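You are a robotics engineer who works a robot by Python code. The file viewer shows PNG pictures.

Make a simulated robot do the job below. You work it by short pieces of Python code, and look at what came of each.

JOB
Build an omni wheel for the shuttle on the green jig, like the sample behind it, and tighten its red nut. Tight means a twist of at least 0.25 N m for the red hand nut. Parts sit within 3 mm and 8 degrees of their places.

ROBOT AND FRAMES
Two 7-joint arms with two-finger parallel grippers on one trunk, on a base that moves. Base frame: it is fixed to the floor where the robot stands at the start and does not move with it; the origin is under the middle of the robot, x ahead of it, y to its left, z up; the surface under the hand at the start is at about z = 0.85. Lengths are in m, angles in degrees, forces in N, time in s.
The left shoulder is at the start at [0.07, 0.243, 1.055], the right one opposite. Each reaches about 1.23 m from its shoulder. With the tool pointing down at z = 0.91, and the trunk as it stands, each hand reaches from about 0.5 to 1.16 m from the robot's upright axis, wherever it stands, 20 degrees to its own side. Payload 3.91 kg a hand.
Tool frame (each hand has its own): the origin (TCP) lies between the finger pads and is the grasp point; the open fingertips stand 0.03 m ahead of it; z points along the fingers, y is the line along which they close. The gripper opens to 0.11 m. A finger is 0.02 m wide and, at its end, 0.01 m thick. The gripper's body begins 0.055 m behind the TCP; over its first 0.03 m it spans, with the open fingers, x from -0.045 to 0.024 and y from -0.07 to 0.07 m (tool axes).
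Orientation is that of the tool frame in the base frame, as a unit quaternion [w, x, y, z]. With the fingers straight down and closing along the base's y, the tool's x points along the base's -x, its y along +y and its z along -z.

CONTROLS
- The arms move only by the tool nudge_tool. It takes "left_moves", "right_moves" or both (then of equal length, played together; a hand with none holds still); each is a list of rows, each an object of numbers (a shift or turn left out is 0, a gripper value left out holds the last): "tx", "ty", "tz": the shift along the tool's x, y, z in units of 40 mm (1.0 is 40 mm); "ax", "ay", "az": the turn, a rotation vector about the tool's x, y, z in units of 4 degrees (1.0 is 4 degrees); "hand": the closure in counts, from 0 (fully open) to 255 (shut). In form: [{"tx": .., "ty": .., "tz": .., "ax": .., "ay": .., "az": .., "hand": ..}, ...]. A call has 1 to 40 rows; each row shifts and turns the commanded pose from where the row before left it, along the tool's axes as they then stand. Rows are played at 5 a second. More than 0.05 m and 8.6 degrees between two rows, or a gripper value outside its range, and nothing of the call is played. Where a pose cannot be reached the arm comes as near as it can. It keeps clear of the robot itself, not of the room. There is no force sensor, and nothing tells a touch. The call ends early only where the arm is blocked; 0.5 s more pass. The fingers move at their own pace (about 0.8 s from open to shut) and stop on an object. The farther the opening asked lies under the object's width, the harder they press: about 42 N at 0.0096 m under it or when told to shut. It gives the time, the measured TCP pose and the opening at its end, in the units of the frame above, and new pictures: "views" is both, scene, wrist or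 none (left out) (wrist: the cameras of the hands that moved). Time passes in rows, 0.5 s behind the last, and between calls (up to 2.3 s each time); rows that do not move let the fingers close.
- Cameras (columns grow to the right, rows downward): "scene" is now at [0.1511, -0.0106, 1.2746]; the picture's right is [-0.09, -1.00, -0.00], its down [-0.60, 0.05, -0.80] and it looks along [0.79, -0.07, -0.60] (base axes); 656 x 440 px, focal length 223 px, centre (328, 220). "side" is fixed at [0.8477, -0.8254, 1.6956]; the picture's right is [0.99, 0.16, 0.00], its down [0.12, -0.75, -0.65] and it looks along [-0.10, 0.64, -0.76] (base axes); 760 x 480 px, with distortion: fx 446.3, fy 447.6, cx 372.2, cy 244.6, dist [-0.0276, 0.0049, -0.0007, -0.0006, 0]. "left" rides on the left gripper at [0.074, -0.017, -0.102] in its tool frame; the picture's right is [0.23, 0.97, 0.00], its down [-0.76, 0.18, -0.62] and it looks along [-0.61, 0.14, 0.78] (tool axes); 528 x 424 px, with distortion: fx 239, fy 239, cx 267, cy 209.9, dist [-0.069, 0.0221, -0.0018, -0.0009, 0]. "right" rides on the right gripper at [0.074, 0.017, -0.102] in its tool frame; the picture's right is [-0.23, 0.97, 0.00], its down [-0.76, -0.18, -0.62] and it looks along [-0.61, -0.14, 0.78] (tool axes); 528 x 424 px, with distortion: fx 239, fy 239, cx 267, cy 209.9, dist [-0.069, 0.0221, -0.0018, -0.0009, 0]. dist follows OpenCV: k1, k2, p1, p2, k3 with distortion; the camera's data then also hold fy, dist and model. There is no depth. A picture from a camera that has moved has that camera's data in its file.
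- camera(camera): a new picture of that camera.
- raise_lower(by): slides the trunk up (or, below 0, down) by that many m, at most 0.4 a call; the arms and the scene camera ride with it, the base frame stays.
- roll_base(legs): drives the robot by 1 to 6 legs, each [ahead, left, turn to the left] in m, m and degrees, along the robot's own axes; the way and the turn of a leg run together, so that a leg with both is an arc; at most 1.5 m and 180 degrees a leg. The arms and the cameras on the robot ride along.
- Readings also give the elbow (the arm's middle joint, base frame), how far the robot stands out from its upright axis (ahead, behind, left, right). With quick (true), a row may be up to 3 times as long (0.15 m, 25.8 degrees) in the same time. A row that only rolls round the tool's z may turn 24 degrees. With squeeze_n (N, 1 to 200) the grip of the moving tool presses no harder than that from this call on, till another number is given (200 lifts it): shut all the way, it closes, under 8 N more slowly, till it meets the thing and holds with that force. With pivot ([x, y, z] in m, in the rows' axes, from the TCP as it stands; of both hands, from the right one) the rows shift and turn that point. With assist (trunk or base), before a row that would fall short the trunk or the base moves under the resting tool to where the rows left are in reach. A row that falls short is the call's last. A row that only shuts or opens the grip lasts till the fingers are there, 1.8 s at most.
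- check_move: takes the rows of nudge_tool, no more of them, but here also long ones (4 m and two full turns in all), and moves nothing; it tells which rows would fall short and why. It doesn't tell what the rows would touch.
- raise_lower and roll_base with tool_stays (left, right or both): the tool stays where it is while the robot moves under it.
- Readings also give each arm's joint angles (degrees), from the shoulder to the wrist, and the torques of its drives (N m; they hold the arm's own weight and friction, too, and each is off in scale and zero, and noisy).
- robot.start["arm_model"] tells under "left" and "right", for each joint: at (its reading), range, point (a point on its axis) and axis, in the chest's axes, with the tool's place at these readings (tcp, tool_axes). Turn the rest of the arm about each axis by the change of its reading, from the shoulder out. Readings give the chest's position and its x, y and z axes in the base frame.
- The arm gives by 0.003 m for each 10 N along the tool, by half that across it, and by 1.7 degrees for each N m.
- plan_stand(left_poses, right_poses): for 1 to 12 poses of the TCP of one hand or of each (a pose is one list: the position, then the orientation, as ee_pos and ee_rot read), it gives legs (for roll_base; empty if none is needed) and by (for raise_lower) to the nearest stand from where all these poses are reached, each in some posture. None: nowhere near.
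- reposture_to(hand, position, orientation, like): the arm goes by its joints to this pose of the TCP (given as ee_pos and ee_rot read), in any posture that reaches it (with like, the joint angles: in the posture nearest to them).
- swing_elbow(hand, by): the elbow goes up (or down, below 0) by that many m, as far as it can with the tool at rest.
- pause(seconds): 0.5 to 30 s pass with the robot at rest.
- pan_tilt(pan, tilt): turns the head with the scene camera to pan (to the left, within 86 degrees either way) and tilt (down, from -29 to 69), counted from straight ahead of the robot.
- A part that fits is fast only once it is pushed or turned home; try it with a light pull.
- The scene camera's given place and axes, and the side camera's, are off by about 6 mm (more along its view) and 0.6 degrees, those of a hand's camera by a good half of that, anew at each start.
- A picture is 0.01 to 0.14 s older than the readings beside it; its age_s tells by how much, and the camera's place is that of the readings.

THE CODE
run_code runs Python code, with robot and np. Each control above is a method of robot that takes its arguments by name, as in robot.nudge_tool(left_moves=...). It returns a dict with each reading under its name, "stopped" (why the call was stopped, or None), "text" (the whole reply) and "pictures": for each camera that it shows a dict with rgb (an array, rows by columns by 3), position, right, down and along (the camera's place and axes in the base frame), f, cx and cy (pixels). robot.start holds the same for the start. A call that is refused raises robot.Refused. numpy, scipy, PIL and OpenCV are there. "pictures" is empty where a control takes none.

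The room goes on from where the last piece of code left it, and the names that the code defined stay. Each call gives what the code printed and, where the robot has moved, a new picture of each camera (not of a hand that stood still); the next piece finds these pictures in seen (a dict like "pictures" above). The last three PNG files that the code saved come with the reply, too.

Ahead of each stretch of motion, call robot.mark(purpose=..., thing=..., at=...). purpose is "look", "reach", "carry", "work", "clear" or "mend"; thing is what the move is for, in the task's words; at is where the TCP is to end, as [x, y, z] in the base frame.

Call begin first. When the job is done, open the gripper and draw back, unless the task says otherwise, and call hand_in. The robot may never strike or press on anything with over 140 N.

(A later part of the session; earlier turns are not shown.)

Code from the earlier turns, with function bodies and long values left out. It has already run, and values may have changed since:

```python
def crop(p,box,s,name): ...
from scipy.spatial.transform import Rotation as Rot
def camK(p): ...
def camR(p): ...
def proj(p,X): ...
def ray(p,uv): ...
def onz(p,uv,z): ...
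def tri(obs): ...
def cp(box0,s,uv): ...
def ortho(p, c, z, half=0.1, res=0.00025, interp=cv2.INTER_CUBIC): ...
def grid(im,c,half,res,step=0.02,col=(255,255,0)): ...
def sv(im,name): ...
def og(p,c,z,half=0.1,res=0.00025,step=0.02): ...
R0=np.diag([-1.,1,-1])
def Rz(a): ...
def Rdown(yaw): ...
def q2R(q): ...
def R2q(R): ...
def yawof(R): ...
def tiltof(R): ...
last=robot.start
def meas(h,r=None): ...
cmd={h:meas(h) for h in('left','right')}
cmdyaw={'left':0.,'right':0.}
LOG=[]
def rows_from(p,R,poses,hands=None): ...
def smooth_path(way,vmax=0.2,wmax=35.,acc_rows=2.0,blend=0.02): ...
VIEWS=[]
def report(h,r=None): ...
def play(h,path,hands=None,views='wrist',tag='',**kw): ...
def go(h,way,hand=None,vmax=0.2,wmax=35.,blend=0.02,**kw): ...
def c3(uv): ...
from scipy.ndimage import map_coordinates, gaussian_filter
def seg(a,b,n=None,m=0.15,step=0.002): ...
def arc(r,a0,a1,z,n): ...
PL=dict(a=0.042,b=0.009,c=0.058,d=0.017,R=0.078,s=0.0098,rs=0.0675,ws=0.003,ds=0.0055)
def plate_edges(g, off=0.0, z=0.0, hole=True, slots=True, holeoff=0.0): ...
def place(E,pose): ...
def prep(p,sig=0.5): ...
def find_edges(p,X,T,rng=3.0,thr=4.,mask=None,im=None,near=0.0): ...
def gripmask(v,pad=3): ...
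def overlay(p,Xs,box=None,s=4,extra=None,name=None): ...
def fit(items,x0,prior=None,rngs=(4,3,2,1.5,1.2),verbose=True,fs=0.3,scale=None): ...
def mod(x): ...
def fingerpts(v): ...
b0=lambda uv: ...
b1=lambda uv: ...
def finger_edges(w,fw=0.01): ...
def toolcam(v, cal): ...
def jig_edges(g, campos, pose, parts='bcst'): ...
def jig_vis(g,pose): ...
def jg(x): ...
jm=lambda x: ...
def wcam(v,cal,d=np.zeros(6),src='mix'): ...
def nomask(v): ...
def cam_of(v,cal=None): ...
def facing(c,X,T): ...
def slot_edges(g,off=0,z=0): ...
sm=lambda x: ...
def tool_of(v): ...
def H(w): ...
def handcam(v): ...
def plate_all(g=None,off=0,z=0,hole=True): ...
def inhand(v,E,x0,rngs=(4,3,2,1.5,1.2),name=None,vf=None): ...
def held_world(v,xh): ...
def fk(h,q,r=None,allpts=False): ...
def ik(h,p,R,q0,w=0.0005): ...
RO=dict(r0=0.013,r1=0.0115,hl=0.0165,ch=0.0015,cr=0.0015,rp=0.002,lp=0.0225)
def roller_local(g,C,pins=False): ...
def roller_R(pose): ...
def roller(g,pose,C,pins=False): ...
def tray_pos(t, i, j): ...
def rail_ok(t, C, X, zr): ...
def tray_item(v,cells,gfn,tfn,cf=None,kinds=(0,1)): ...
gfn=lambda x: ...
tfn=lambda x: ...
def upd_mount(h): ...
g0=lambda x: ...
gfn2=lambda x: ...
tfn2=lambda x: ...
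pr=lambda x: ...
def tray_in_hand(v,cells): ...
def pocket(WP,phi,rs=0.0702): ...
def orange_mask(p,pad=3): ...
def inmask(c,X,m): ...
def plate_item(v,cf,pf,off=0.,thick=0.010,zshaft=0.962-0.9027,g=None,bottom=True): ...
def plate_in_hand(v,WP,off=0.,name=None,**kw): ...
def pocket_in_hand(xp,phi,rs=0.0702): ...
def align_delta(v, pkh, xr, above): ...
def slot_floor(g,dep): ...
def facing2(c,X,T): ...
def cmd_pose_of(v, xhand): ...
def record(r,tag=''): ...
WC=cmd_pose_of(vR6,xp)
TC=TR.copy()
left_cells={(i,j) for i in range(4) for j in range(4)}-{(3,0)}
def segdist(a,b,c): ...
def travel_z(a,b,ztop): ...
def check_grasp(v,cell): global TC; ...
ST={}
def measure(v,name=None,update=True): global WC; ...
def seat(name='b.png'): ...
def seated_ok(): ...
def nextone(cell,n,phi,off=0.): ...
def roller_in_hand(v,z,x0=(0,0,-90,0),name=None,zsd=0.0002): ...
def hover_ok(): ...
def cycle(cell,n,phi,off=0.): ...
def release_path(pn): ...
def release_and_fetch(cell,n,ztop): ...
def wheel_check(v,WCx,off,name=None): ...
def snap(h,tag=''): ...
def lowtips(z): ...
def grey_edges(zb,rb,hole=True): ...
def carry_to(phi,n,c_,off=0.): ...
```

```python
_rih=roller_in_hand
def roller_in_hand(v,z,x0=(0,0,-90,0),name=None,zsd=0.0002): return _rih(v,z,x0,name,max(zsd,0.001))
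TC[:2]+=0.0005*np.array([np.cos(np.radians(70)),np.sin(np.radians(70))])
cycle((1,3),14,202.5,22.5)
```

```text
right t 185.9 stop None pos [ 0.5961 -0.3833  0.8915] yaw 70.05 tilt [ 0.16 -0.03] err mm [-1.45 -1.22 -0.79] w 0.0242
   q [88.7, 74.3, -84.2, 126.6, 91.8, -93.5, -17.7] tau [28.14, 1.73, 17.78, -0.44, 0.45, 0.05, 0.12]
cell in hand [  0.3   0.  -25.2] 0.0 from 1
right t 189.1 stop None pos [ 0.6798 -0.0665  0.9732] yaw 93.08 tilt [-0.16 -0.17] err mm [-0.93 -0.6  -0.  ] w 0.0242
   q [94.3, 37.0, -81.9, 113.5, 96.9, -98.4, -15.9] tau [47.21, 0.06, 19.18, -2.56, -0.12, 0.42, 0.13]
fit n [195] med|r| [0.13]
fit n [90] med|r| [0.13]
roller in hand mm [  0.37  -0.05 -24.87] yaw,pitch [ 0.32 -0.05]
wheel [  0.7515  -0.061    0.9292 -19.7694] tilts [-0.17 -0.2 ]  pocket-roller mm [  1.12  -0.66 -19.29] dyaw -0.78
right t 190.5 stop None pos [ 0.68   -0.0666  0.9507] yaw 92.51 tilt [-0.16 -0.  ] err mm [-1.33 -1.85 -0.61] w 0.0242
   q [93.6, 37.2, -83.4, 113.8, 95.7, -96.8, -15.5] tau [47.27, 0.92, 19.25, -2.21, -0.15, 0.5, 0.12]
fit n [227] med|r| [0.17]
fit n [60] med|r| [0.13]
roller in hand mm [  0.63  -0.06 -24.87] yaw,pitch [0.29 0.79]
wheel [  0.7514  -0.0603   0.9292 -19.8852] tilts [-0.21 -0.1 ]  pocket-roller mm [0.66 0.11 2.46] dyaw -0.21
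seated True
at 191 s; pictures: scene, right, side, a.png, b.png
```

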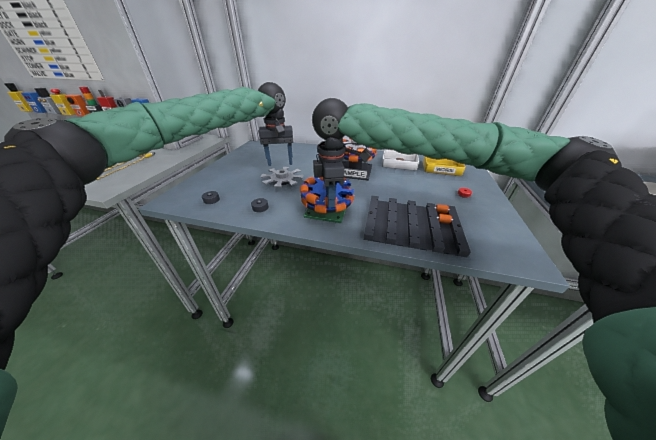

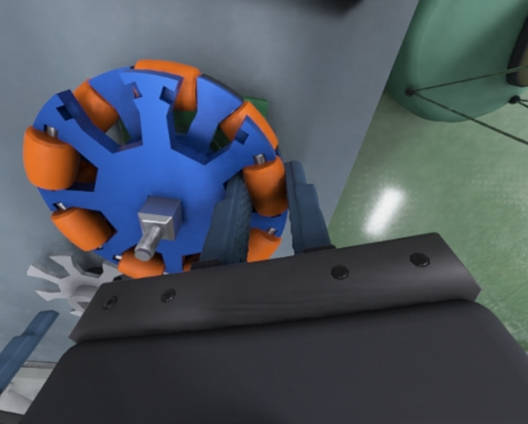

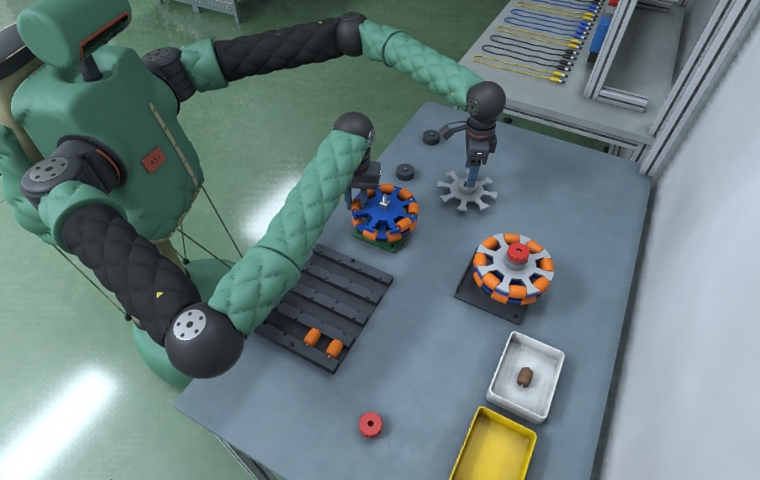

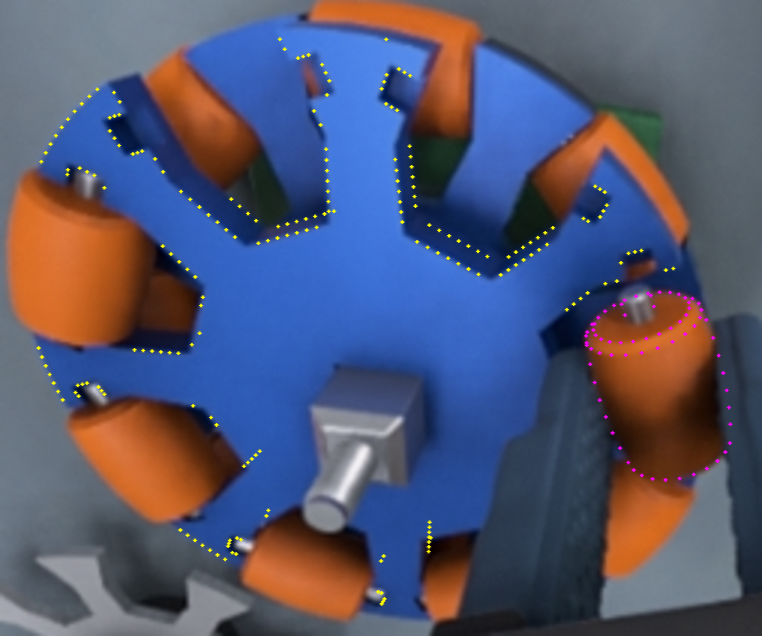

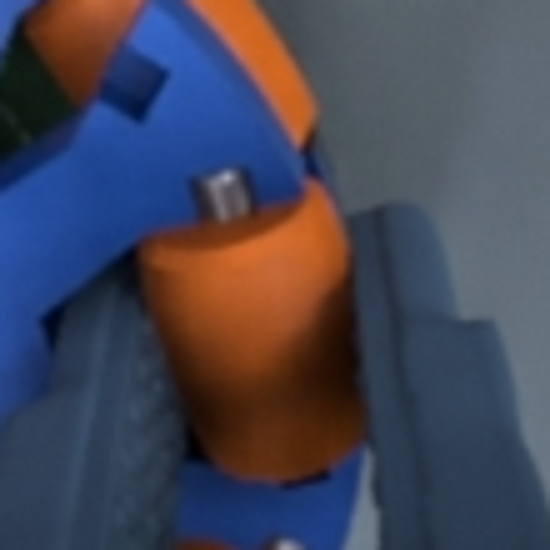

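```python
cycle((2,3),15,247.5,22.5)
```

```text
right t 196.6 stop None pos [ 0.647  -0.4012  0.8909] yaw 70.05 tilt [ 0.16 -0.03] err mm [-1.22 -0.81 -1.39] w 0.0242
   q [88.1, 71.6, -83.7, 119.6, 91.1, -93.8, -22.1] tau [32.26, 1.92, 18.58, -0.51, 0.26, 0.9, 0.06]
cell in hand [  0.3   0.  -25.2] 0.0 from 1
right t 199.9 stop None pos [ 0.7039 -0.114   0.9725] yaw 137.80 tilt [ 0.11 -0.04] err mm [-0.61 -0.22 -0.7 ] w 0.0242
   q [93.4, 40.9, -80.8, 111.9, 95.9, -99.4, -66.1] tau [47.55, 0.25, 19.42, -2.46, -0.1, 0.49, 0.17]
fit n [187] med|r| [0.12]
fit n [89] med|r| [0.16]
roller in hand mm [  0.6   -0.05 -24.38] yaw,pitch [ 0.29 -0.31]
wheel [  0.7504  -0.0605   0.9285 -19.825 ] tilts [ 0.08 -0.12]  pocket-roller mm [  1.37  -0.03 -20.26] dyaw -0.57
right t 201.4 stop None pos [ 0.703  -0.1135  0.9543] yaw 137.29 tilt [0.19 0.17] err mm [-0.51 -0.66  3.96] w 0.0242
   q [92.1, 41.0, -81.3, 112.4, 94.6, -98.5, -65.5] tau [38.71, -2.66, 12.62, 0.0, 0.46, 1.15, 0.12]
fit n [204] med|r| [0.15]
fit n [34] med|r| [0.3]
roller in hand mm [  1.1   -0.03 -25.07] yaw,pitch [ 0.18 -0.35]
wheel [  0.7498  -0.06     0.924  -20.2606] tilts [-0.72  0.22]  pocket-roller mm [ 0.76 -0.01 -2.19] dyaw -0.42
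seated False
at 202 s; pictures: scene, right, side, a.png, b.png
```

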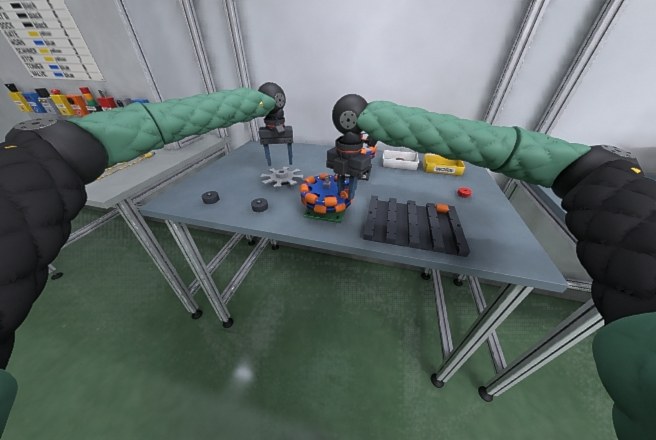

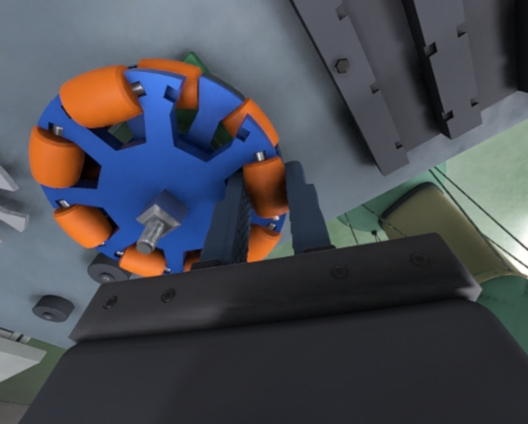

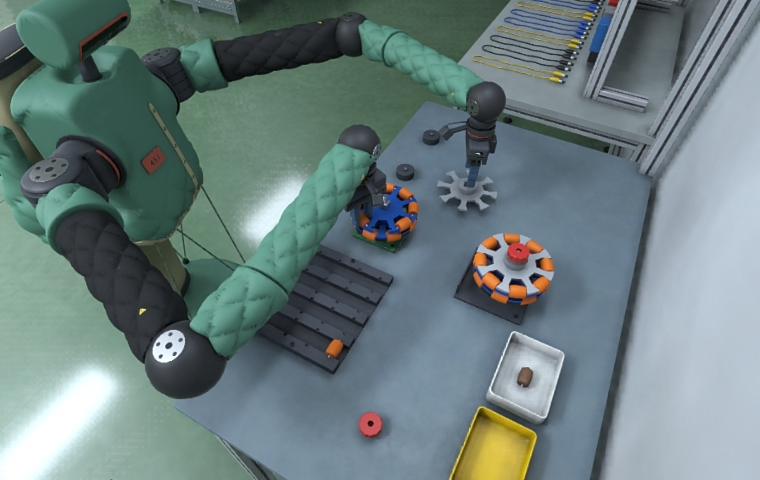

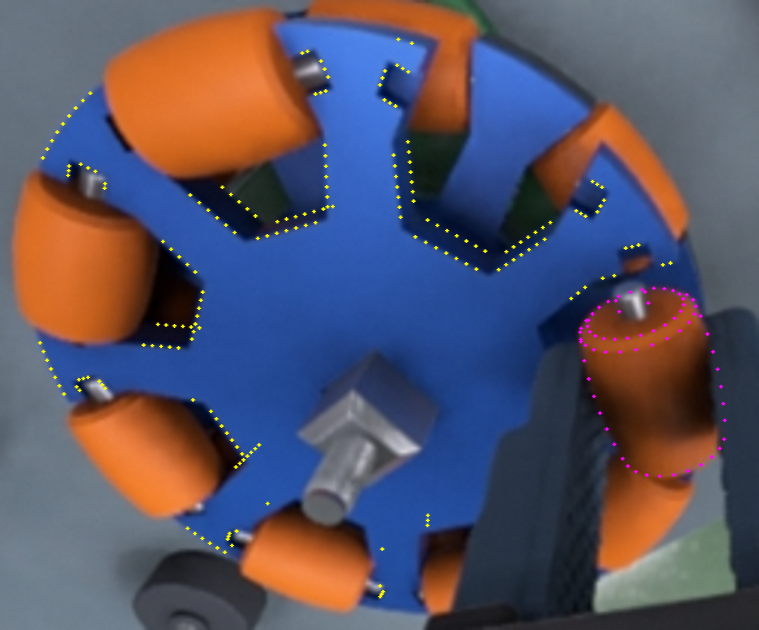

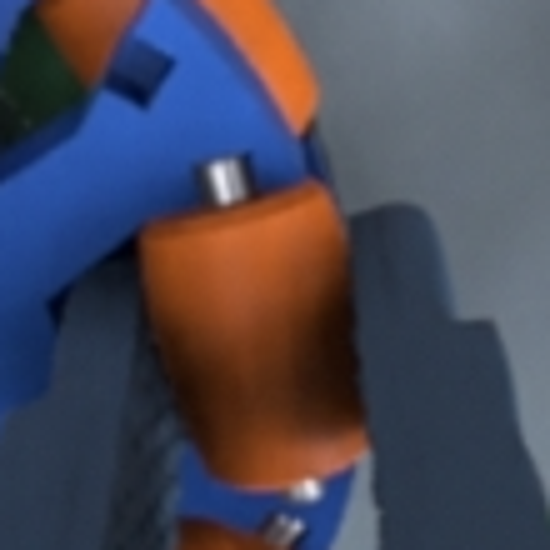

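```python
v=VIEWS[-1]; hc=handcam(v); C=hc['position']; xp=ST['xp']
def roller_free(v,x0,name=None):
    hc=handcam(v); C=hc['position']
    def m(x):
        E=roller(RO,x[:5],C,True); m.last=E; return E[0],E[1]
    def vf(c,X,T):
        E=m.last; near_pad=(X[:,1]>v['w']/2-0.0006)|(X[:,1]<-v['w']/2-0.0003)
        low=(X[:,0]<x0[0])&(X[:,2]<ztop_h+0.001)
        return E[2]&~near_pad&~low&(E[3]!=2)
    x=fit([(nomask(v),m,lambda x:hc,vf)],x0,prior=lambda x:np.r_[(x[2]-x0[2])/0.001,(x[1]+0.00004)/0.00012,(x[3]+89.8)/0.5],rngs=(2,1.5,1.2,1.0))
    print('roller',np.round(x[:3]*1e3,2),np.round(x[3:5]+[90,0],2))
    return x,m,vf
ztop_h=ST['pkh'][2]; print('pocket',ST['pkh']*1e3)
ims=[]
for pit in(8,14,20):
    x,m,vf=roller_free(v,[0.0008,0,-0.0245,-90,pit])
    X,T=m(x); M=roller_R(x)
    pins=np.vstack([np.c_[0.0029*np.cos(np.linspace(0,6.28,20)),np.full(20,s),0.0029*np.sin(np.linspace(0,6.28,20))] for s in(-0.0225,0.0225)])@M.T+x[:3]
    ims.append(overlay(hc,[X[m.last[2]],pins,place(slot_edges(PL,22.5),xp)[0]],box=(235,140,300,235),s=7))
sv(np.hstack(ims),'a.png'); crop(v['p'],(235,140,300,235),10,'b.png')
```

```text
pocket [  1.8623  -0.0435 -27.2519]
fit n [62] med|r| [0.3]
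roller [  1.55  -0.05 -24.25] [ 0.17 12.36]
fit n [61] med|r| [0.24]
roller [  0.45  -0.05 -23.93] [ 0.31 17.48]
fit n [61] med|r| [0.26]
roller [  0.43  -0.04 -23.93] [ 0.31 17.43]
at 202 s; pictures: a.png, b.png
```

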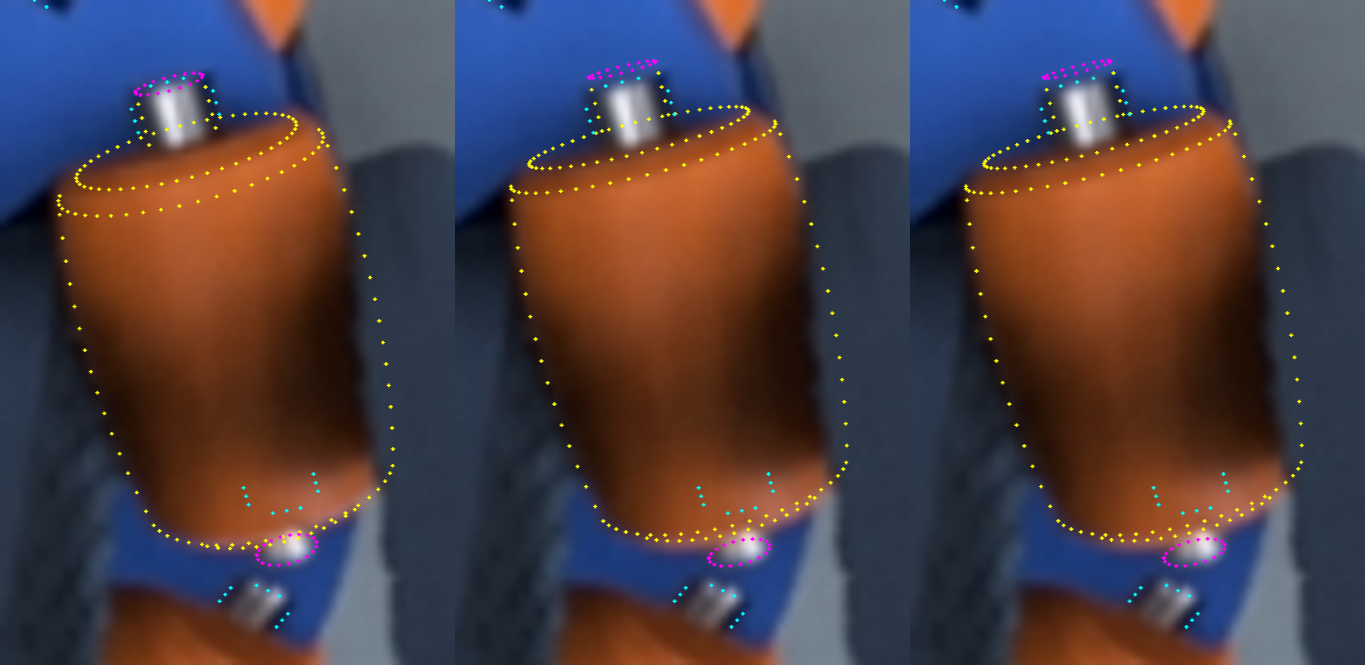

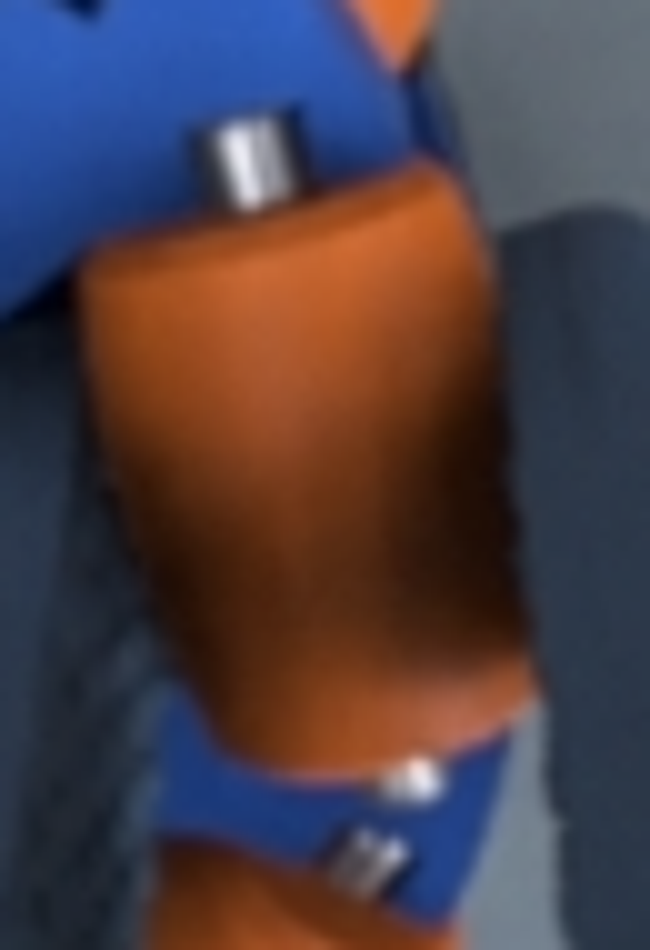

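```python
def wrench(h,r0,r1):
    q=np.array(r1[h+'_joint angles']); P_,Rt,pts_,ax=fk(h,q,r1,True)
    tip=P_+Rt@np.array([0,0,0.025])
    J=np.array([np.cross(a,tip-p_) for a,p_ in zip(ax,pts_)])
    dt=np.array(r1[h+'_joint torques'])-np.array(r0[h+'_joint torques'])
    w=1/np.array([1,0.7,0.6,0.5,0.1,0.1,0.05])
    F=np.linalg.lstsq(J*w[:,None],-dt*w,rcond=None)[0]
    return F,(Rt@R0).T@F
print([l[0] for l in LOG[-3:]])
print('force on the hand: world, hand frame',wrench('right',LOG[-2][1],LOG[-1][1]))
tags=[l[0] for l in LOG]
for n in range(9,15):
    i=tags.index('roller %d seat'%n); print(n,np.round(wrench('right',LOG[i-1][1],LOG[i][1])[1],1))
```

```text
['grip roller 15', 'roller 15 hover', 'roller 15 seat']
force on the hand: world, hand frame (array([ 1.6305, -3.8602, 14.0342]), array([-3.9386,  1.6541, 14.0091]))
9 [ 0.2 -0.2 -0.4]
10 [0.2 0.6 1.7]
11 [-0.8 -0.4  1.3]
12 [0.3 3.  1.7]
13 [1.4 0.9 2.2]
14 [-0.1  0.1 -0. ]
at 202 s; pictures: none, as the robot has not moved
```

```python
def play_poses(h,poses,hands=None,views='wrist',tag='',**kw):
    p,R=cmd[h]; rows=rows_from(p,R,poses,hands)
    r=robot.nudge_tool(**{h+'_moves':rows},views=views,**kw)
    cmd[h]=poses[-1]; cmdyaw[h]=yawof(poses[-1][1]); record(r,tag); report(h,r)
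    if r['stopped']: print(r['text'])
    return r
def Ry(a): return Rot.from_euler('y',a,degrees=True).as_matrix()
def cmdcam(v):
    hc=handcam(v); p,R=v['cmd']; Mh=R@R0; q=dict(hc)
    q['right'],q['down'],q['along']=camR(hc)@Mh.T; q['position']=p+Mh@hc['position']; return q
def measure_tilted(v,xr0,name=None):
    cc=cmdcam(v); p,R=v['cmd']; Mh=R@R0
    it=plate_item(v,lambda x:cc,lambda x:x,22.5,zshaft=0.035)
    xw=fit([it],np.r_[WC,0,0],prior=lambda x:[x[4]/0.5,x[5]/0.5],rngs=(5,4,3,2,1.5,1.2))
    hc=handcam(v); C=hc['position']
    def m(x):
        E=roller(RO,x[:5],C,True); m.last=E; return E[0],E[1]
    def vf(c,X,T):
        E=m.last; near_pad=(X[:,1]>v['w']/2-0.0012)|(X[:,1]<-v['w']/2-0.0003)
        Xw=X@Mh.T+p; low=(X[:,0]<0)&(Xw[:,2]<xw[2]+0.001)
        return E[2]&~near_pad&~low&(E[3]!=2)
    xr=fit([(nomask(v),m,lambda x:hc,vf)],xr0,prior=lambda x:np.r_[(x[2]-xr0[2])/0.0006,(x[1]+0.00004)/0.00012,(x[3]+89.8)/0.5],rngs=(2.5,1.5,1.2,1.0))
    cw=p+Mh@xr[:3]; aw=Mh@roller_R(xr)[:,1]; pk=pocket_in_hand(xw,ST['phi'],PL['rs'])
    yaw=xw[3]+ST['phi']+90; yaw=(yaw-cmdyaw['right']+90)%180-90+cmdyaw['right']; Lf=Rz(yaw)
    al=Lf.T@aw
    print('wheel',xw,'\nroller in hand',np.round(xr[:3]*1e3,2),np.round(xr[3:]+[90,0],2),'\npocket-roller (along, across, up) mm',np.round(Lf.T@(pk-cw)*1e3,2),'roller yaw, pitch to pocket',np.round(np.degrees([al[1],al[2]]),2))
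    if name:
        X,T=m(xr); M=roller_R(xr); t=np.linspace(0,6.28,20)
        pins=np.vstack([np.c_[0.0029*np.cos(t),np.full(20,s),0.0029*np.sin(t)] for s in(-0.0225,0.0225)])@M.T+xr[:3]
        Xp,Tp=it[1](xw)
        overlay(cc,[X[m.last[2]]@Mh.T+p,pins@Mh.T+p,Xp[it[3](cc,Xp,Tp)]],box=(200,90,320,245),s=6,name=name)
    return dict(xw=xw,xr=xr,cw=cw,pk=pk,Lf=Lf,al=al)
p0,Rc=cmd['right']; Mh=Rc@R0; cin=np.array([0.0005,0,-0.024]); c0=p0+Mh@cin
robot.mark(purpose='mend',thing='roller 15',at=[float(a) for a in p0+[0,0,0.021]])
poses=[]
for dz,a in((0.003,0),(0.008,0),(0.013,2),(0.018,6),(0.021,11),(0.022,14.5),(0.022,16)):
    M=Mh@Ry(a); poses.append((c0+[0,0,dz]-M@cin,M@R0))
print(robot.check_move(right_moves=rows_from(p0,Rc,poses))['text'])
play_poses('right',poses,tag='roller 15 lifted')
MT=measure_tilted(VIEWS[-1],np.array([0.0005,0,-0.024,-89.8,17.]),'a.png')
```

```text
every row is in reach
right t 203.5 stop None pos [ 0.6972 -0.1084  0.9718] yaw 137.34 tilt [ 11.77 -10.45] err mm [-1.42 -0.04  0.26] w 0.0242
   q [98.0, 38.9, -87.1, 116.7, 84.5, -101.9, -61.0] tau [45.82, -0.03, 18.95, -3.37, -0.27, 0.23, 0.1]
fit n [201] med|r| [0.14]
fit n [86] med|r| [0.2]
wheel [  0.7511  -0.0618   0.9272 -20.1451  -0.1093   0.1548] 
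roller in hand [  0.31  -0.06 -23.81] [ 0.42 16.89] 
pocket-roller (along, across, up) mm [ -0.82   0.5  -21.11] roller yaw, pitch to pocket [0.52 0.89]
at 203 s; pictures: scene, right, side, a.png
```

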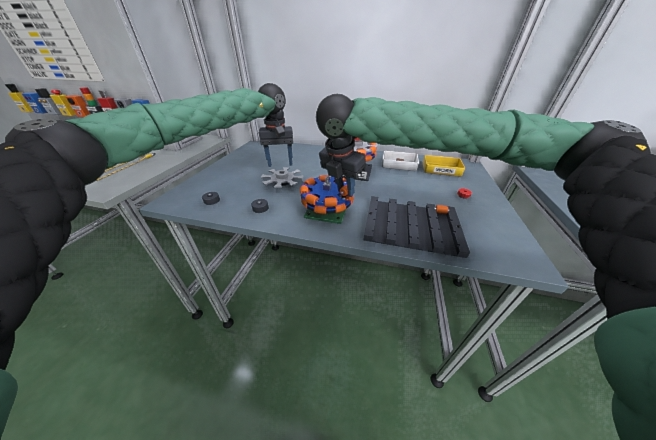

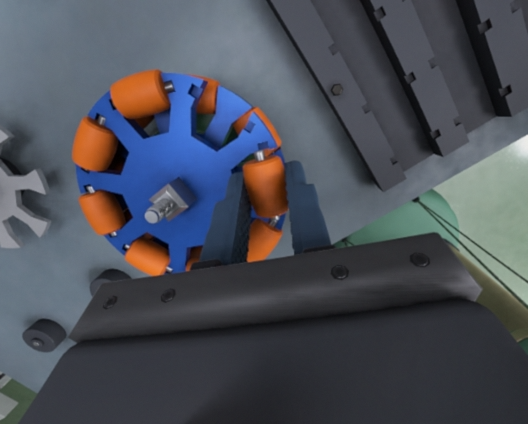

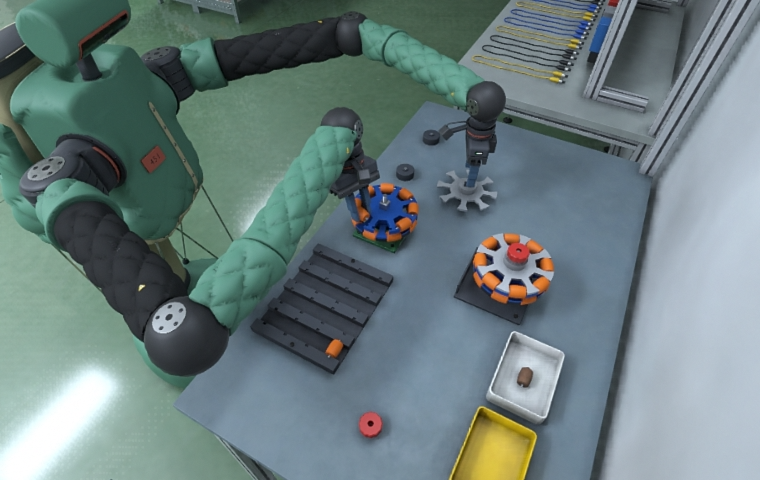

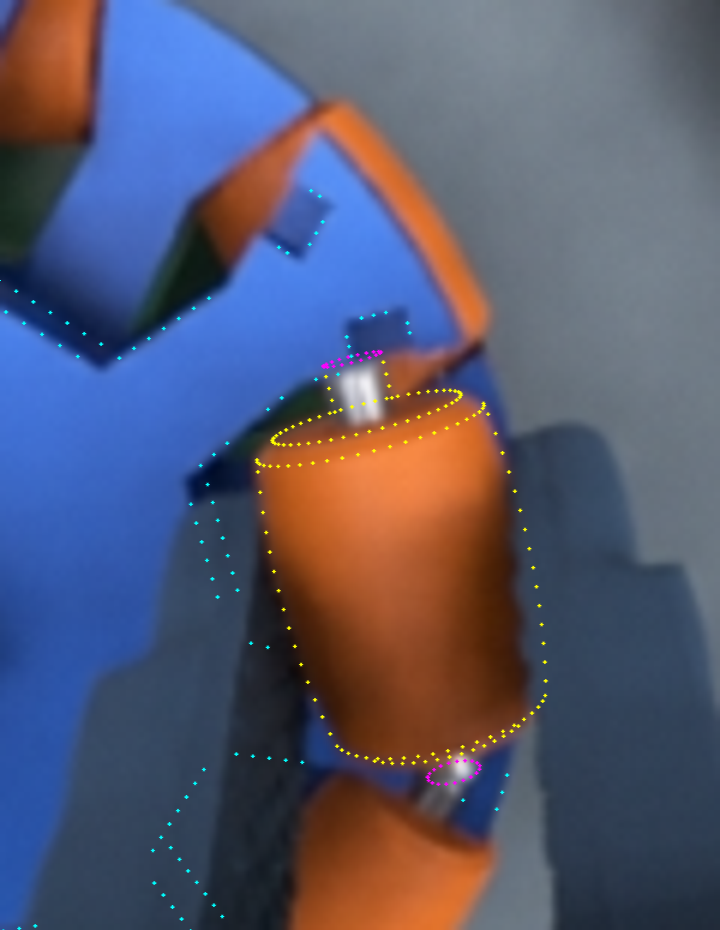

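```python
v=VIEWS[-1]; hc=handcam(v); C=hc['position']
im=v['p']['rgb'].astype(np.float32); ch=im[...,0]-im[...,2]
vv=dict(h='right',p=v['p'],w=v['w'],mask=None,im=np.stack([gaussian_filter(ch,0.5)]*3,-1))
def m(x):
    E=roller(RO,x[:5],C,True); m.last=E; return E[0],E[1]
def vf(c,X,T):
    E=m.last; near_pad=(X[:,1]>v['w']/2-0.0012)|(X[:,1]<-v['w']/2-0.0003)
    return E[2]&~near_pad&(E[3]==0)
ims=[]
for pit in(14,16,18):
    x0=np.array([0.0007,0,-0.0239,-89.8,pit])
    xr=fit([(vv,m,lambda x:hc,vf)],x0,prior=lambda x:np.r_[(x[2]-x0[2])/0.0003,(x[1]+0.00004)/0.00012,(x[3]+89.8)/0.5,(x[4]-pit)/0.1],rngs=(2,1.5,1.2)); print(xr*[1e3,1e3,1e3,1,1])
    X,T=m(xr); M=roller_R(xr); t=np.linspace(0,6.28,20)
    pins=np.vstack([np.c_[0.0029*np.cos(t),np.full(20,s),0.0029*np.sin(t)] for s in(-0.022,0.022)])@M.T+xr[:3]
    ims.append(overlay(hc,[X[m.last[2]][::2],pins],box=(238,142,296,228),s=8))
sv(np.hstack(ims),'a.png'); crop(v['p'],(238,142,296,228),11,'b.png')
```

```text
fit n [42] med|r| [0.22]
[  0.825   -0.0277 -23.9096 -89.751   13.9984]
fit n [41] med|r| [0.27]
[  0.824   -0.0334 -23.9    -89.7485  15.9981]
fit n [40] med|r| [0.32]
[  0.8498  -0.0333 -23.8966 -89.7431  17.9982]
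at 203 s; pictures: a.png, b.png
```

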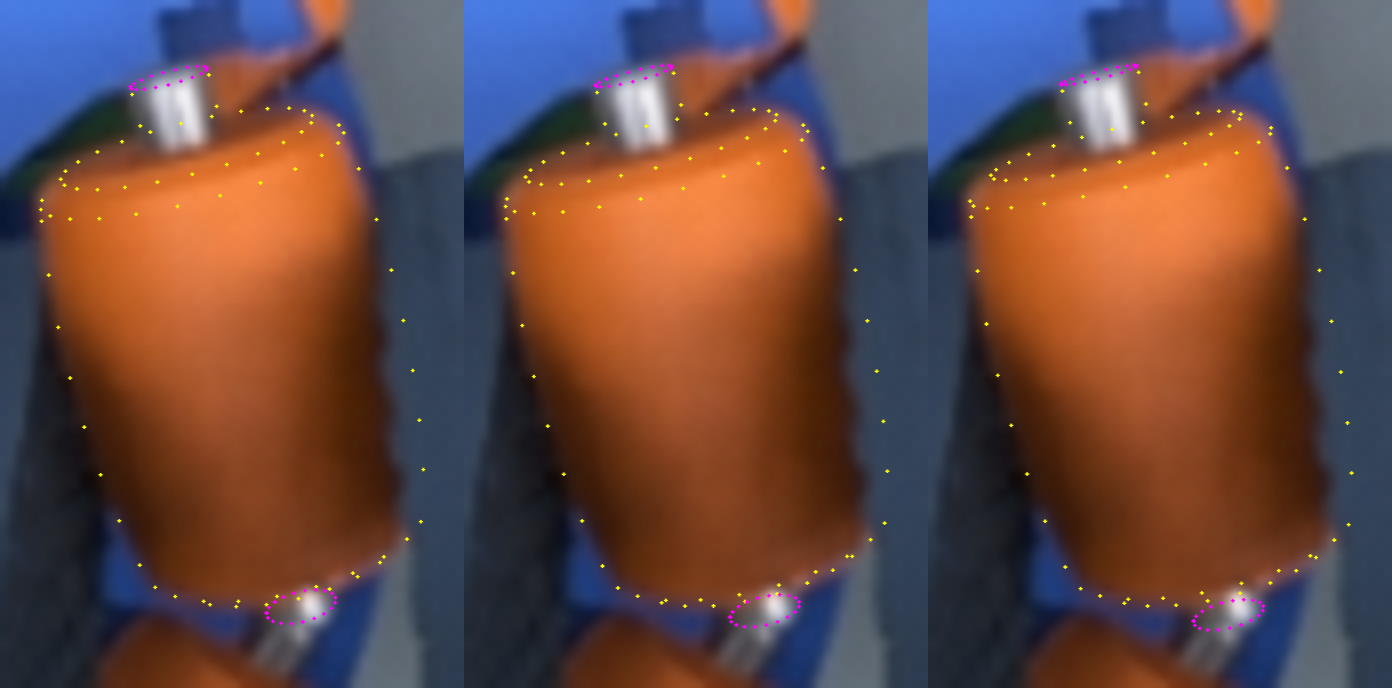

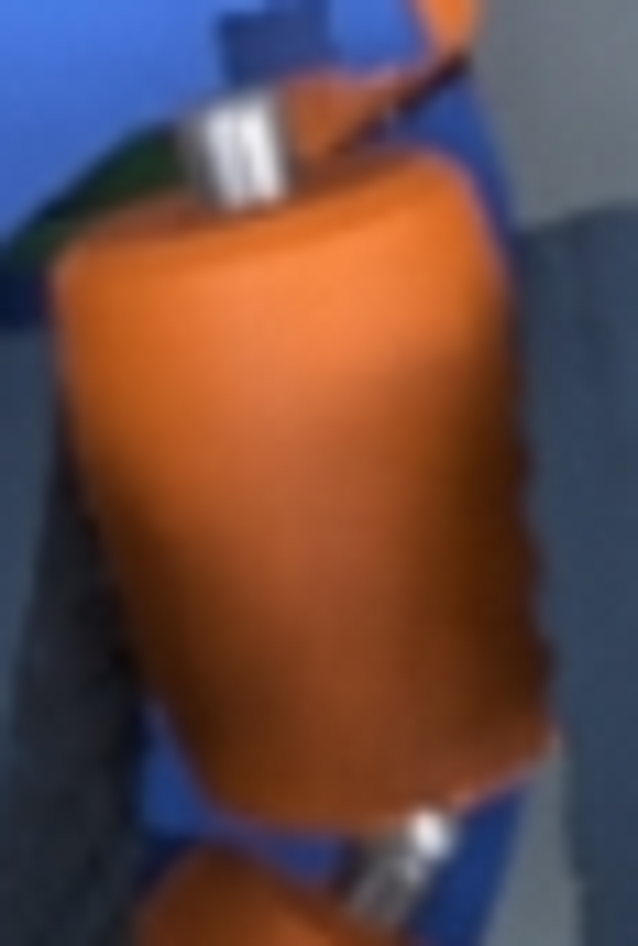

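```python
XR15=np.array([0.0008,-0.00004,-0.0239,-89.75,16.])
def tilted_off(v,name=None):
    cc=cmdcam(v); p,R=v['cmd']; Mh=R@R0
    it=plate_item(v,lambda x:cc,lambda x:x,22.5,zshaft=0.035)
    xw=fit([it],np.r_[WC[:2],0.9275,WC[3],0,0],prior=lambda x:[x[4]/0.5,x[5]/0.5],rngs=(5,4,3,2,1.5,1.2))
    cw=p+Mh@XR15[:3]; pk=pocket_in_hand(xw,ST['phi'],PL['rs'])
    print('wheel',xw,'pocket-roller',np.round(MT['Lf'].T@(pk-cw)*1e3,2))
    if name:
        hc=handcam(v); E=roller(RO,XR15,hc['position'],True); Xp,Tp=it[1](xw)
        overlay(cc,[E[0][E[2]][::2]@Mh.T+p,place(slot_edges(PL,22.5),xw)[0]],box=(215,120,320,245),s=6,name=name)
    return pk-cw,xw
d,xw=tilted_off(v)
p0,Rc=cmd['right']; d[2]+=0.0125
play_poses('right',[(p0+[d[0]*a,d[1]*a,d[2]*b],Rc) for a,b in((0.6,0.25),(1,0.7),(1,1))],tag='roller 15 mouth')
d,xw=tilted_off(VIEWS[-1],'a.png')
```

```text
fit n [201] med|r| [0.14]
wheel [  0.7511  -0.0618   0.9272 -20.1451  -0.1093   0.1548] pocket-roller [ -1.27   0.48 -20.89]
right t 204.3 stop None pos [ 0.6987 -0.1089  0.9623] yaw 137.39 tilt [ 11.59 -10.85] err mm [-0.53  0.67 -0.86] w 0.0242
   q [97.5, 38.9, -87.5, 116.8, 83.8, -101.8, -61.0] tau [46.85, -0.06, 19.01, -2.88, -0.37, 0.33, 0.2]
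fit n [197] med|r| [0.14]
wheel [  0.7511  -0.0613   0.9287 -20.1433   0.2604   0.0567] pocket-roller [  0.34  -0.43 -11.45]
at 204 s; pictures: scene, right, side, a.png
```

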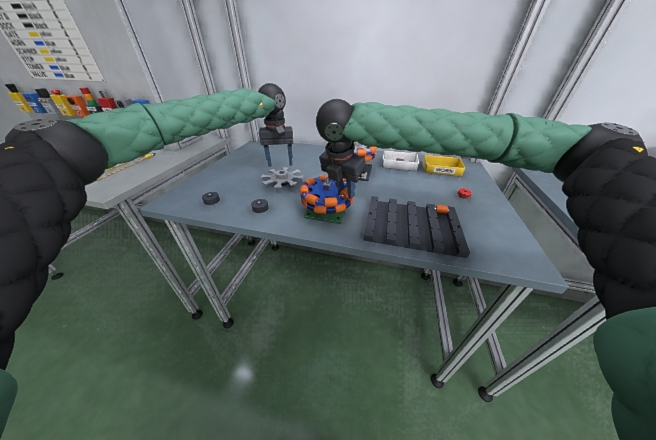

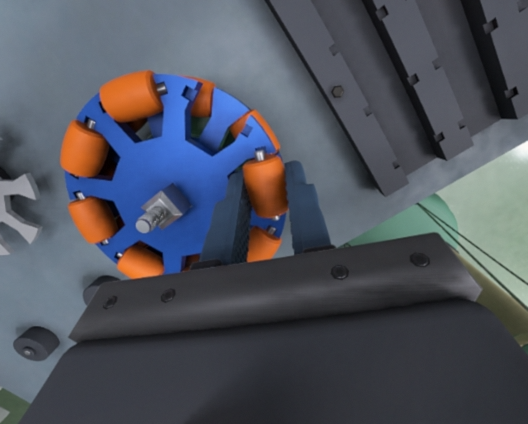

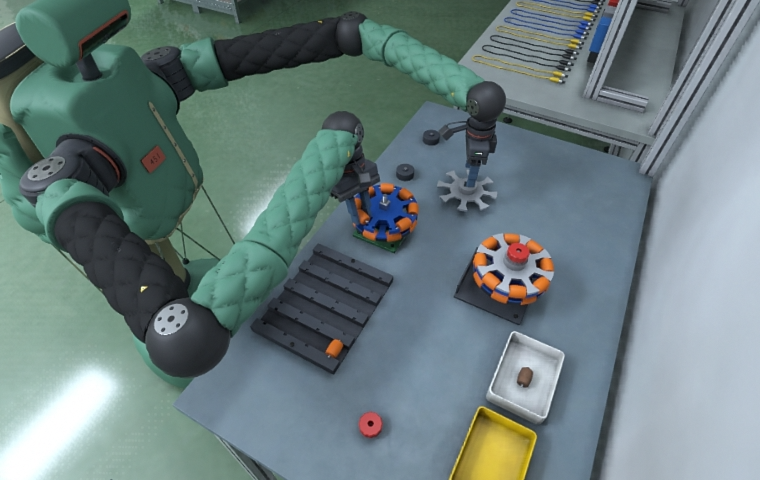

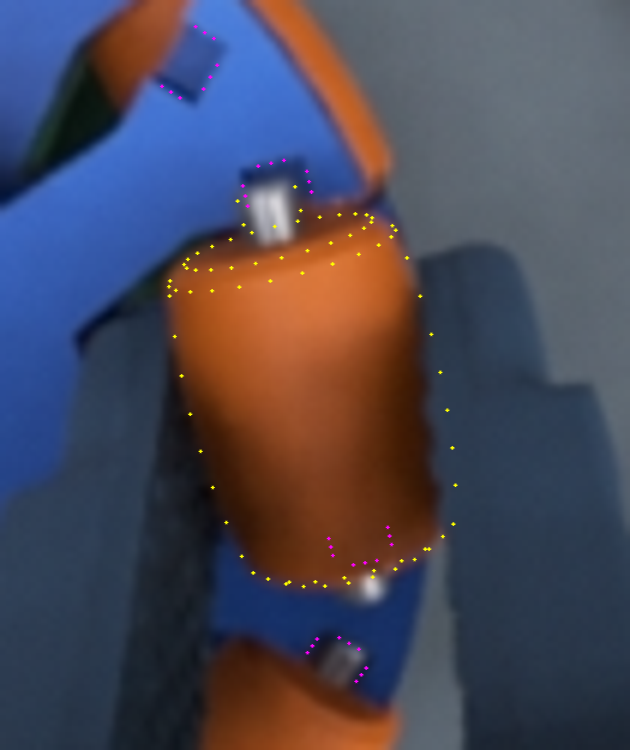

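```python
p0,Rc=cmd['right']; dd=d.copy(); dd[:2]*=0.6; dd[2]-=0.002
robot.mark(purpose='carry',thing='roller 15',at=[float(a) for a in p0+dd])
play_poses('right',[(p0+[dd[0],dd[1],dd[2]*b],Rc) for b in(0.15,0.4,0.65,0.88,1)],tag='roller 15 seat 2')
d,xw=tilted_off(VIEWS[-1],'a.png'); print(wrench('right',LOG[-2][1],LOG[-1][1]))
```

```text
right t 205.7 stop None pos [ 0.6993 -0.1081  0.9496] yaw 137.39 tilt [ 11.59 -10.85] err mm [ 0.05  1.14 -0.1 ] w 0.0242
   q [96.6, 38.9, -88.0, 117.0, 82.8, -101.3, -60.7] tau [46.15, -0.9, 18.54, -3.07, -0.29, 0.34, 0.13]
fit n [191] med|r| [0.13]
wheel [  0.7511  -0.0616   0.9284 -20.1298   0.2909   0.0504] pocket-roller [-0.05  0.05  1.63]
(array([ 0.1066, -0.1172,  0.9135]), array([-0.4107,  0.0131,  0.8311]))
at 206 s; pictures: scene, right, side, a.png
```

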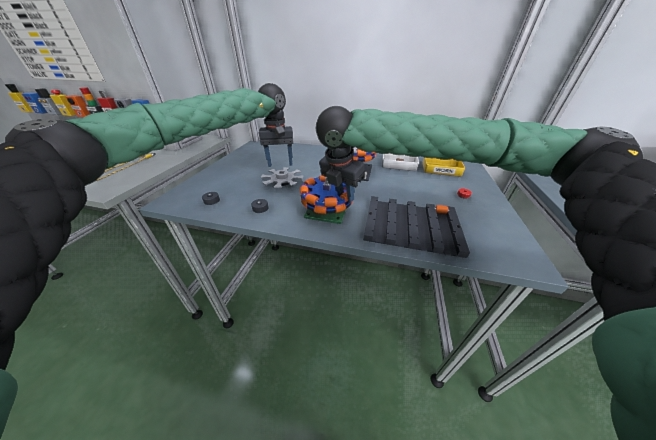

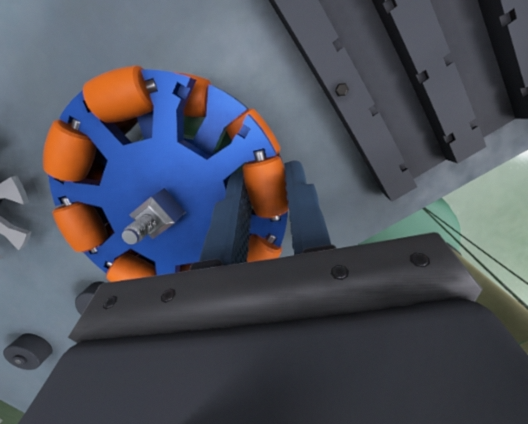

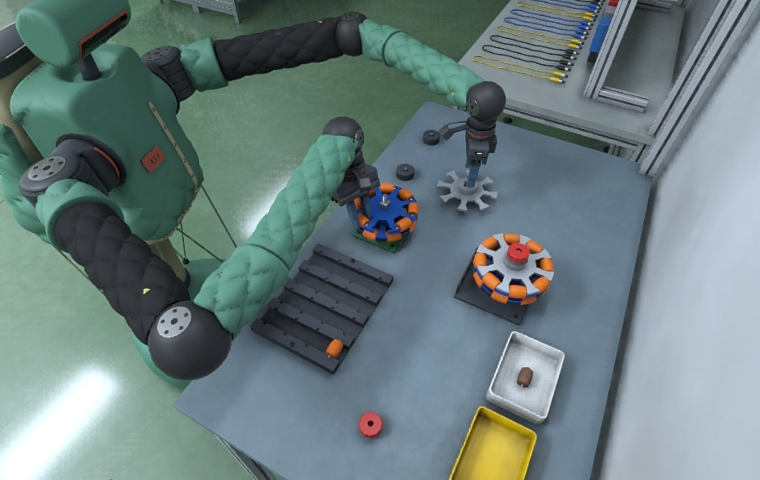

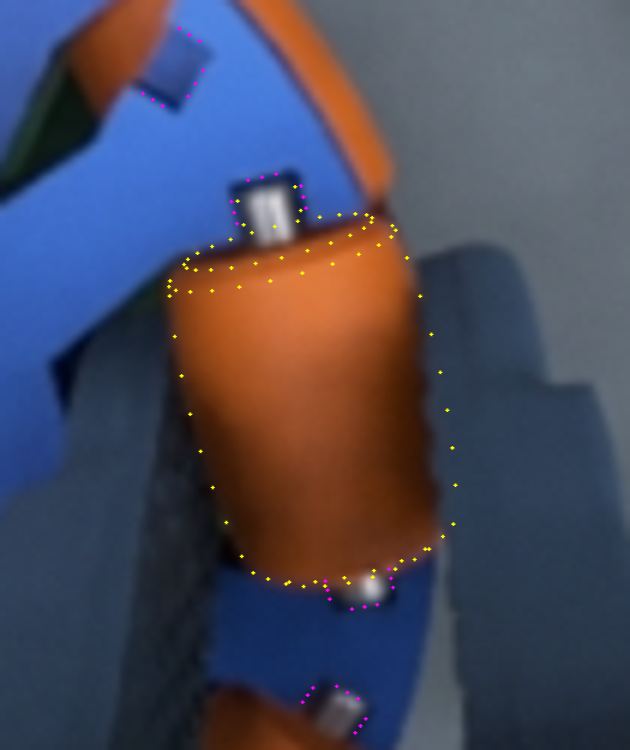

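```python
p0,Rc=cmd['right']; y0=cmdyaw['right']; Lf=MT['Lf']; rad=(pocket(WC,247.5)-WC[:3]); rad/=np.linalg.norm(rad)
robot.mark(purpose='clear',thing='roller 15',at=[float(p0[0]),float(p0[1]),float(p0[2]+0.04)])
sh=Lf[:,0]*0.0008+rad*0.0005; p1=p0+sh; up=-Rc[:,2]
poses=[(p0+sh*0.5,Rc),(p1,Rc),(p1,Rc),(p1+up*0.005,Rc),(p1+up*0.016,Rc)]; hands=[H(0.0286),None,None,None,None]
cell=(3,3); yaw=TC[3]+90; tg=tray_pos(TC,*cell)-Rz(yaw)@np.array([0.0003,0,-0.0252]); p2=poses[-1][0]
pp=smooth_path([(p2,y0),(np.r_[p2[:2],1.002],y0),(np.r_[tg[:2],0.98],yaw),(tg,yaw)],vmax=0.2,wmax=34,blend=[0.018,0.04],acc_rows=3)
for i,(a,b) in enumerate(pp):
    t=16*np.clip(1-(i-1)/6,0,1); poses.append((a,Rz(b)@Ry(t)@R0)); hands.append(H(0.037) if i==1 else None)
poses+=[poses[-1]]*2; hands+=[None,255]
robot.mark(purpose='reach',thing='roller 16',at=[float(a) for a in tg])
play_poses('right',poses,hands,tag='grip roller 16',squeeze_n=20); left_cells.discard(cell)
assert last['stopped'] is None and 0.022<last['right_grip_width']<0.027
c_=check_grasp(VIEWS[-1],cell); xp,xr=carry_to(292.5,16,c_,22.5)
```

```text
right t 212.0 stop None pos [ 0.6979 -0.4189  0.8911] yaw 70.21 tilt [0.09 0.07] err mm [-0.98 -0.19 -1.19] w 0.0242
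   q [94.2, 68.9, -90.7, 112.4, 92.0, -92.0, -26.7] tau [34.4, -0.31, 19.44, 0.13, 0.66, -0.06, 0.21]
cell in hand [  0.3   0.  -25.2] 0.0 from 0
right t 215.3 stop None pos [ 0.7528 -0.1317  0.9731] yaw 3.21 tilt [-0.23 -0.01] err mm [-0.85 -0.61 -0.1 ] w 0.0242
   q [99.8, 40.6, -89.8, 105.5, 98.5, -94.2, 62.0] tau [47.77, -0.66, 19.7, -3.12, -0.11, 0.41, 0.14]
fit n [184] med|r| [0.11]
fit n [94] med|r| [0.11]
roller in hand mm [  0.65  -0.03 -25.04] yaw,pitch [0.21 0.67]
wheel [  0.7529  -0.0616   0.9287 -21.1485] tilts [-0.09 -0.15]  pocket-roller mm [  0.23  -0.76 -19.4 ] dyaw -1.68
at 215 s; pictures: scene, right, side, a.png
```

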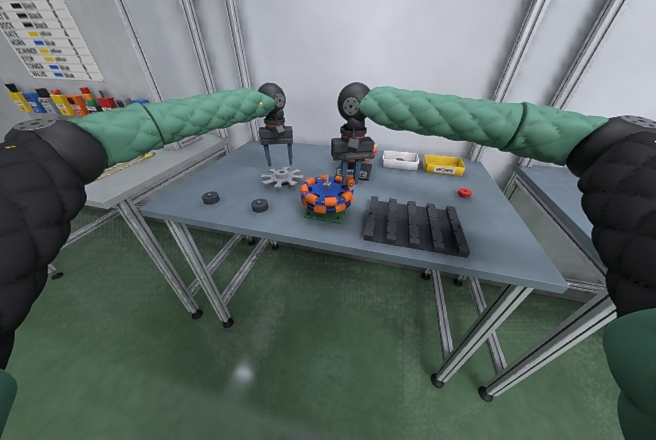

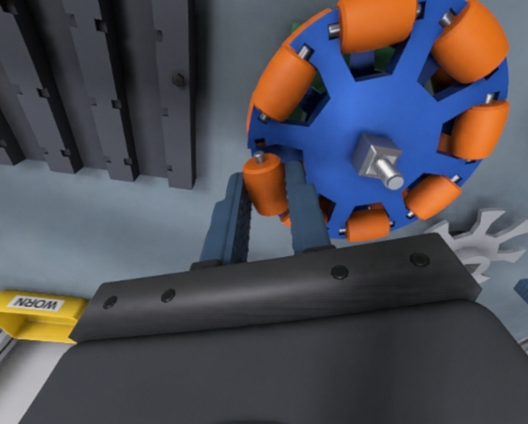

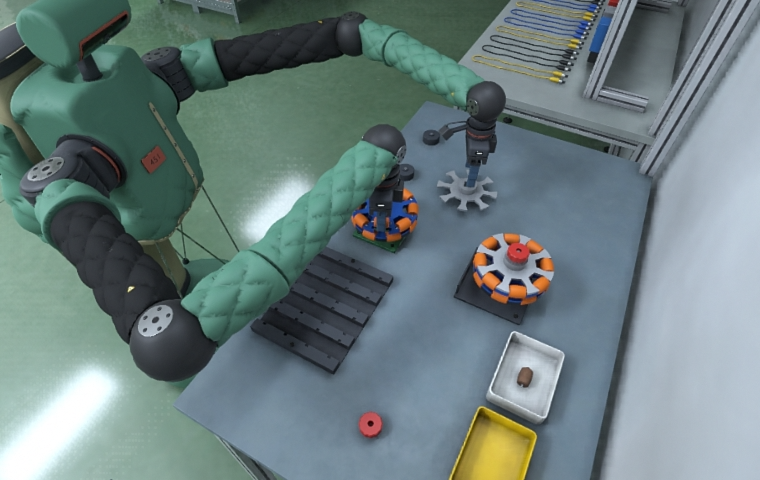

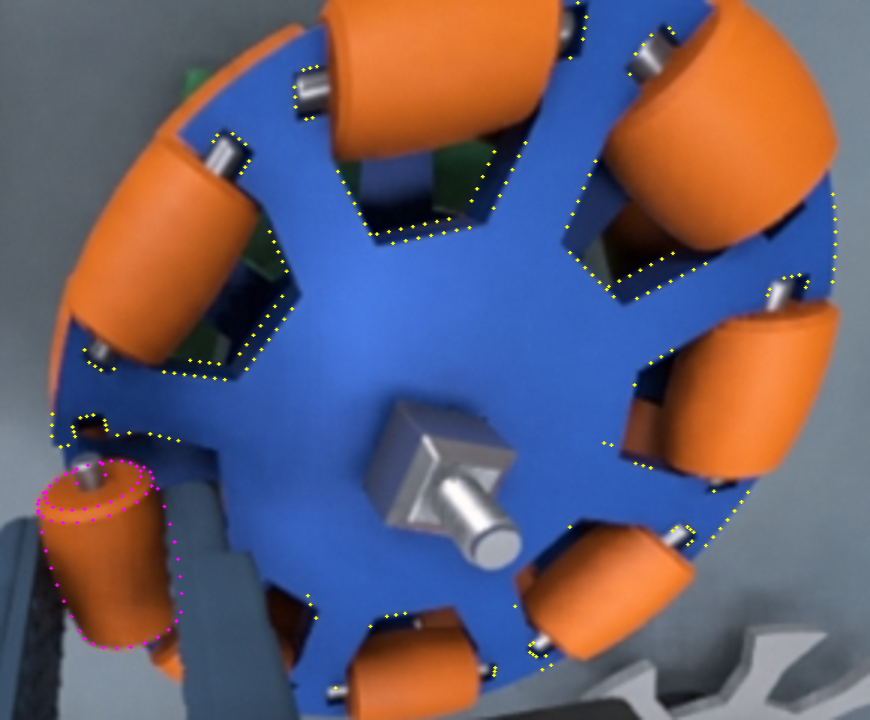

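```python
assert hover_ok()
d=align_delta(ST['v'],ST['pkh'],ST['xr'],0.0125); dy=ST['dy']*0.85; p0=cmd['right'][0]; y0=cmdyaw['right']
play('right',[(p0+[d[0]*a,d[1]*a,d[2]*b],y0+dy*a) for a,b in((0.6,0.3),(1,0.75),(1,1))],tag='roller 16 mouth')
ST['v']=VIEWS[-1]; measure(ST['v'],None,False)
d=align_delta(ST['v'],ST['pkh'],ST['xr'],-0.0026); d[:2]*=0.7; p0=cmd['right'][0]; y0=cmdyaw['right']
assert np.linalg.norm(d[:2])<0.0012
play('right',[(p0+[d[0],d[1],d[2]*b],y0) for b in(0.12,0.4,0.68,0.9,1)],tag='roller 16 seat')
v=VIEWS[-1]; measure(v,None,False); crop(v['p'],(215,120,325,230),5,'b.png'); print(seated_ok(),wrench('right',LOG[-2][1],LOG[-1][1])[1])
```

```text
right t 216.2 stop None pos [ 0.7535 -0.1315  0.9664] yaw 1.38 tilt [0.34 0.  ] err mm [-0.41  0.33  0.1 ] w 0.0242
   q [99.4, 40.8, -90.0, 105.8, 97.8, -93.6, 64.0] tau [48.66, -0.63, 19.74, -2.87, -0.06, 0.48, 0.13]
fit n [198] med|r| [0.13]
fit n [92] med|r| [0.12]
roller in hand mm [  0.61  -0.03 -25.04] yaw,pitch [0.19 0.54]
wheel [  0.752   -0.062    0.9286 -20.6784] tilts [-0.06  0.25]  pocket-roller mm [ -0.31  -0.36 -12.61] dyaw 0.25
right t 217.6 stop None pos [ 0.7528 -0.1318  0.951 ] yaw 1.38 tilt [0.23 0.  ] err mm [-0.9   0.29 -0.09] w 0.0242
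   q [98.4, 40.9, -90.3, 106.1, 96.8, -92.9, 64.1] tau [49.13, -0.96, 19.65, -2.6, 0.02, 0.33, 0.14]
fit n [169] med|r| [0.14]
fit n [74] med|r| [0.14]
roller in hand mm [  0.86  -0.03 -25.11] yaw,pitch [0.22 1.26]
wheel [  0.7523  -0.0619   0.929  -20.6453] tilts [0.01 0.19]  pocket-roller mm [-0.03  0.06  3.05] dyaw 0.24
True [ 0.6824  0.3273 -0.3026]
at 218 s; pictures: scene, right, side, b.png
```

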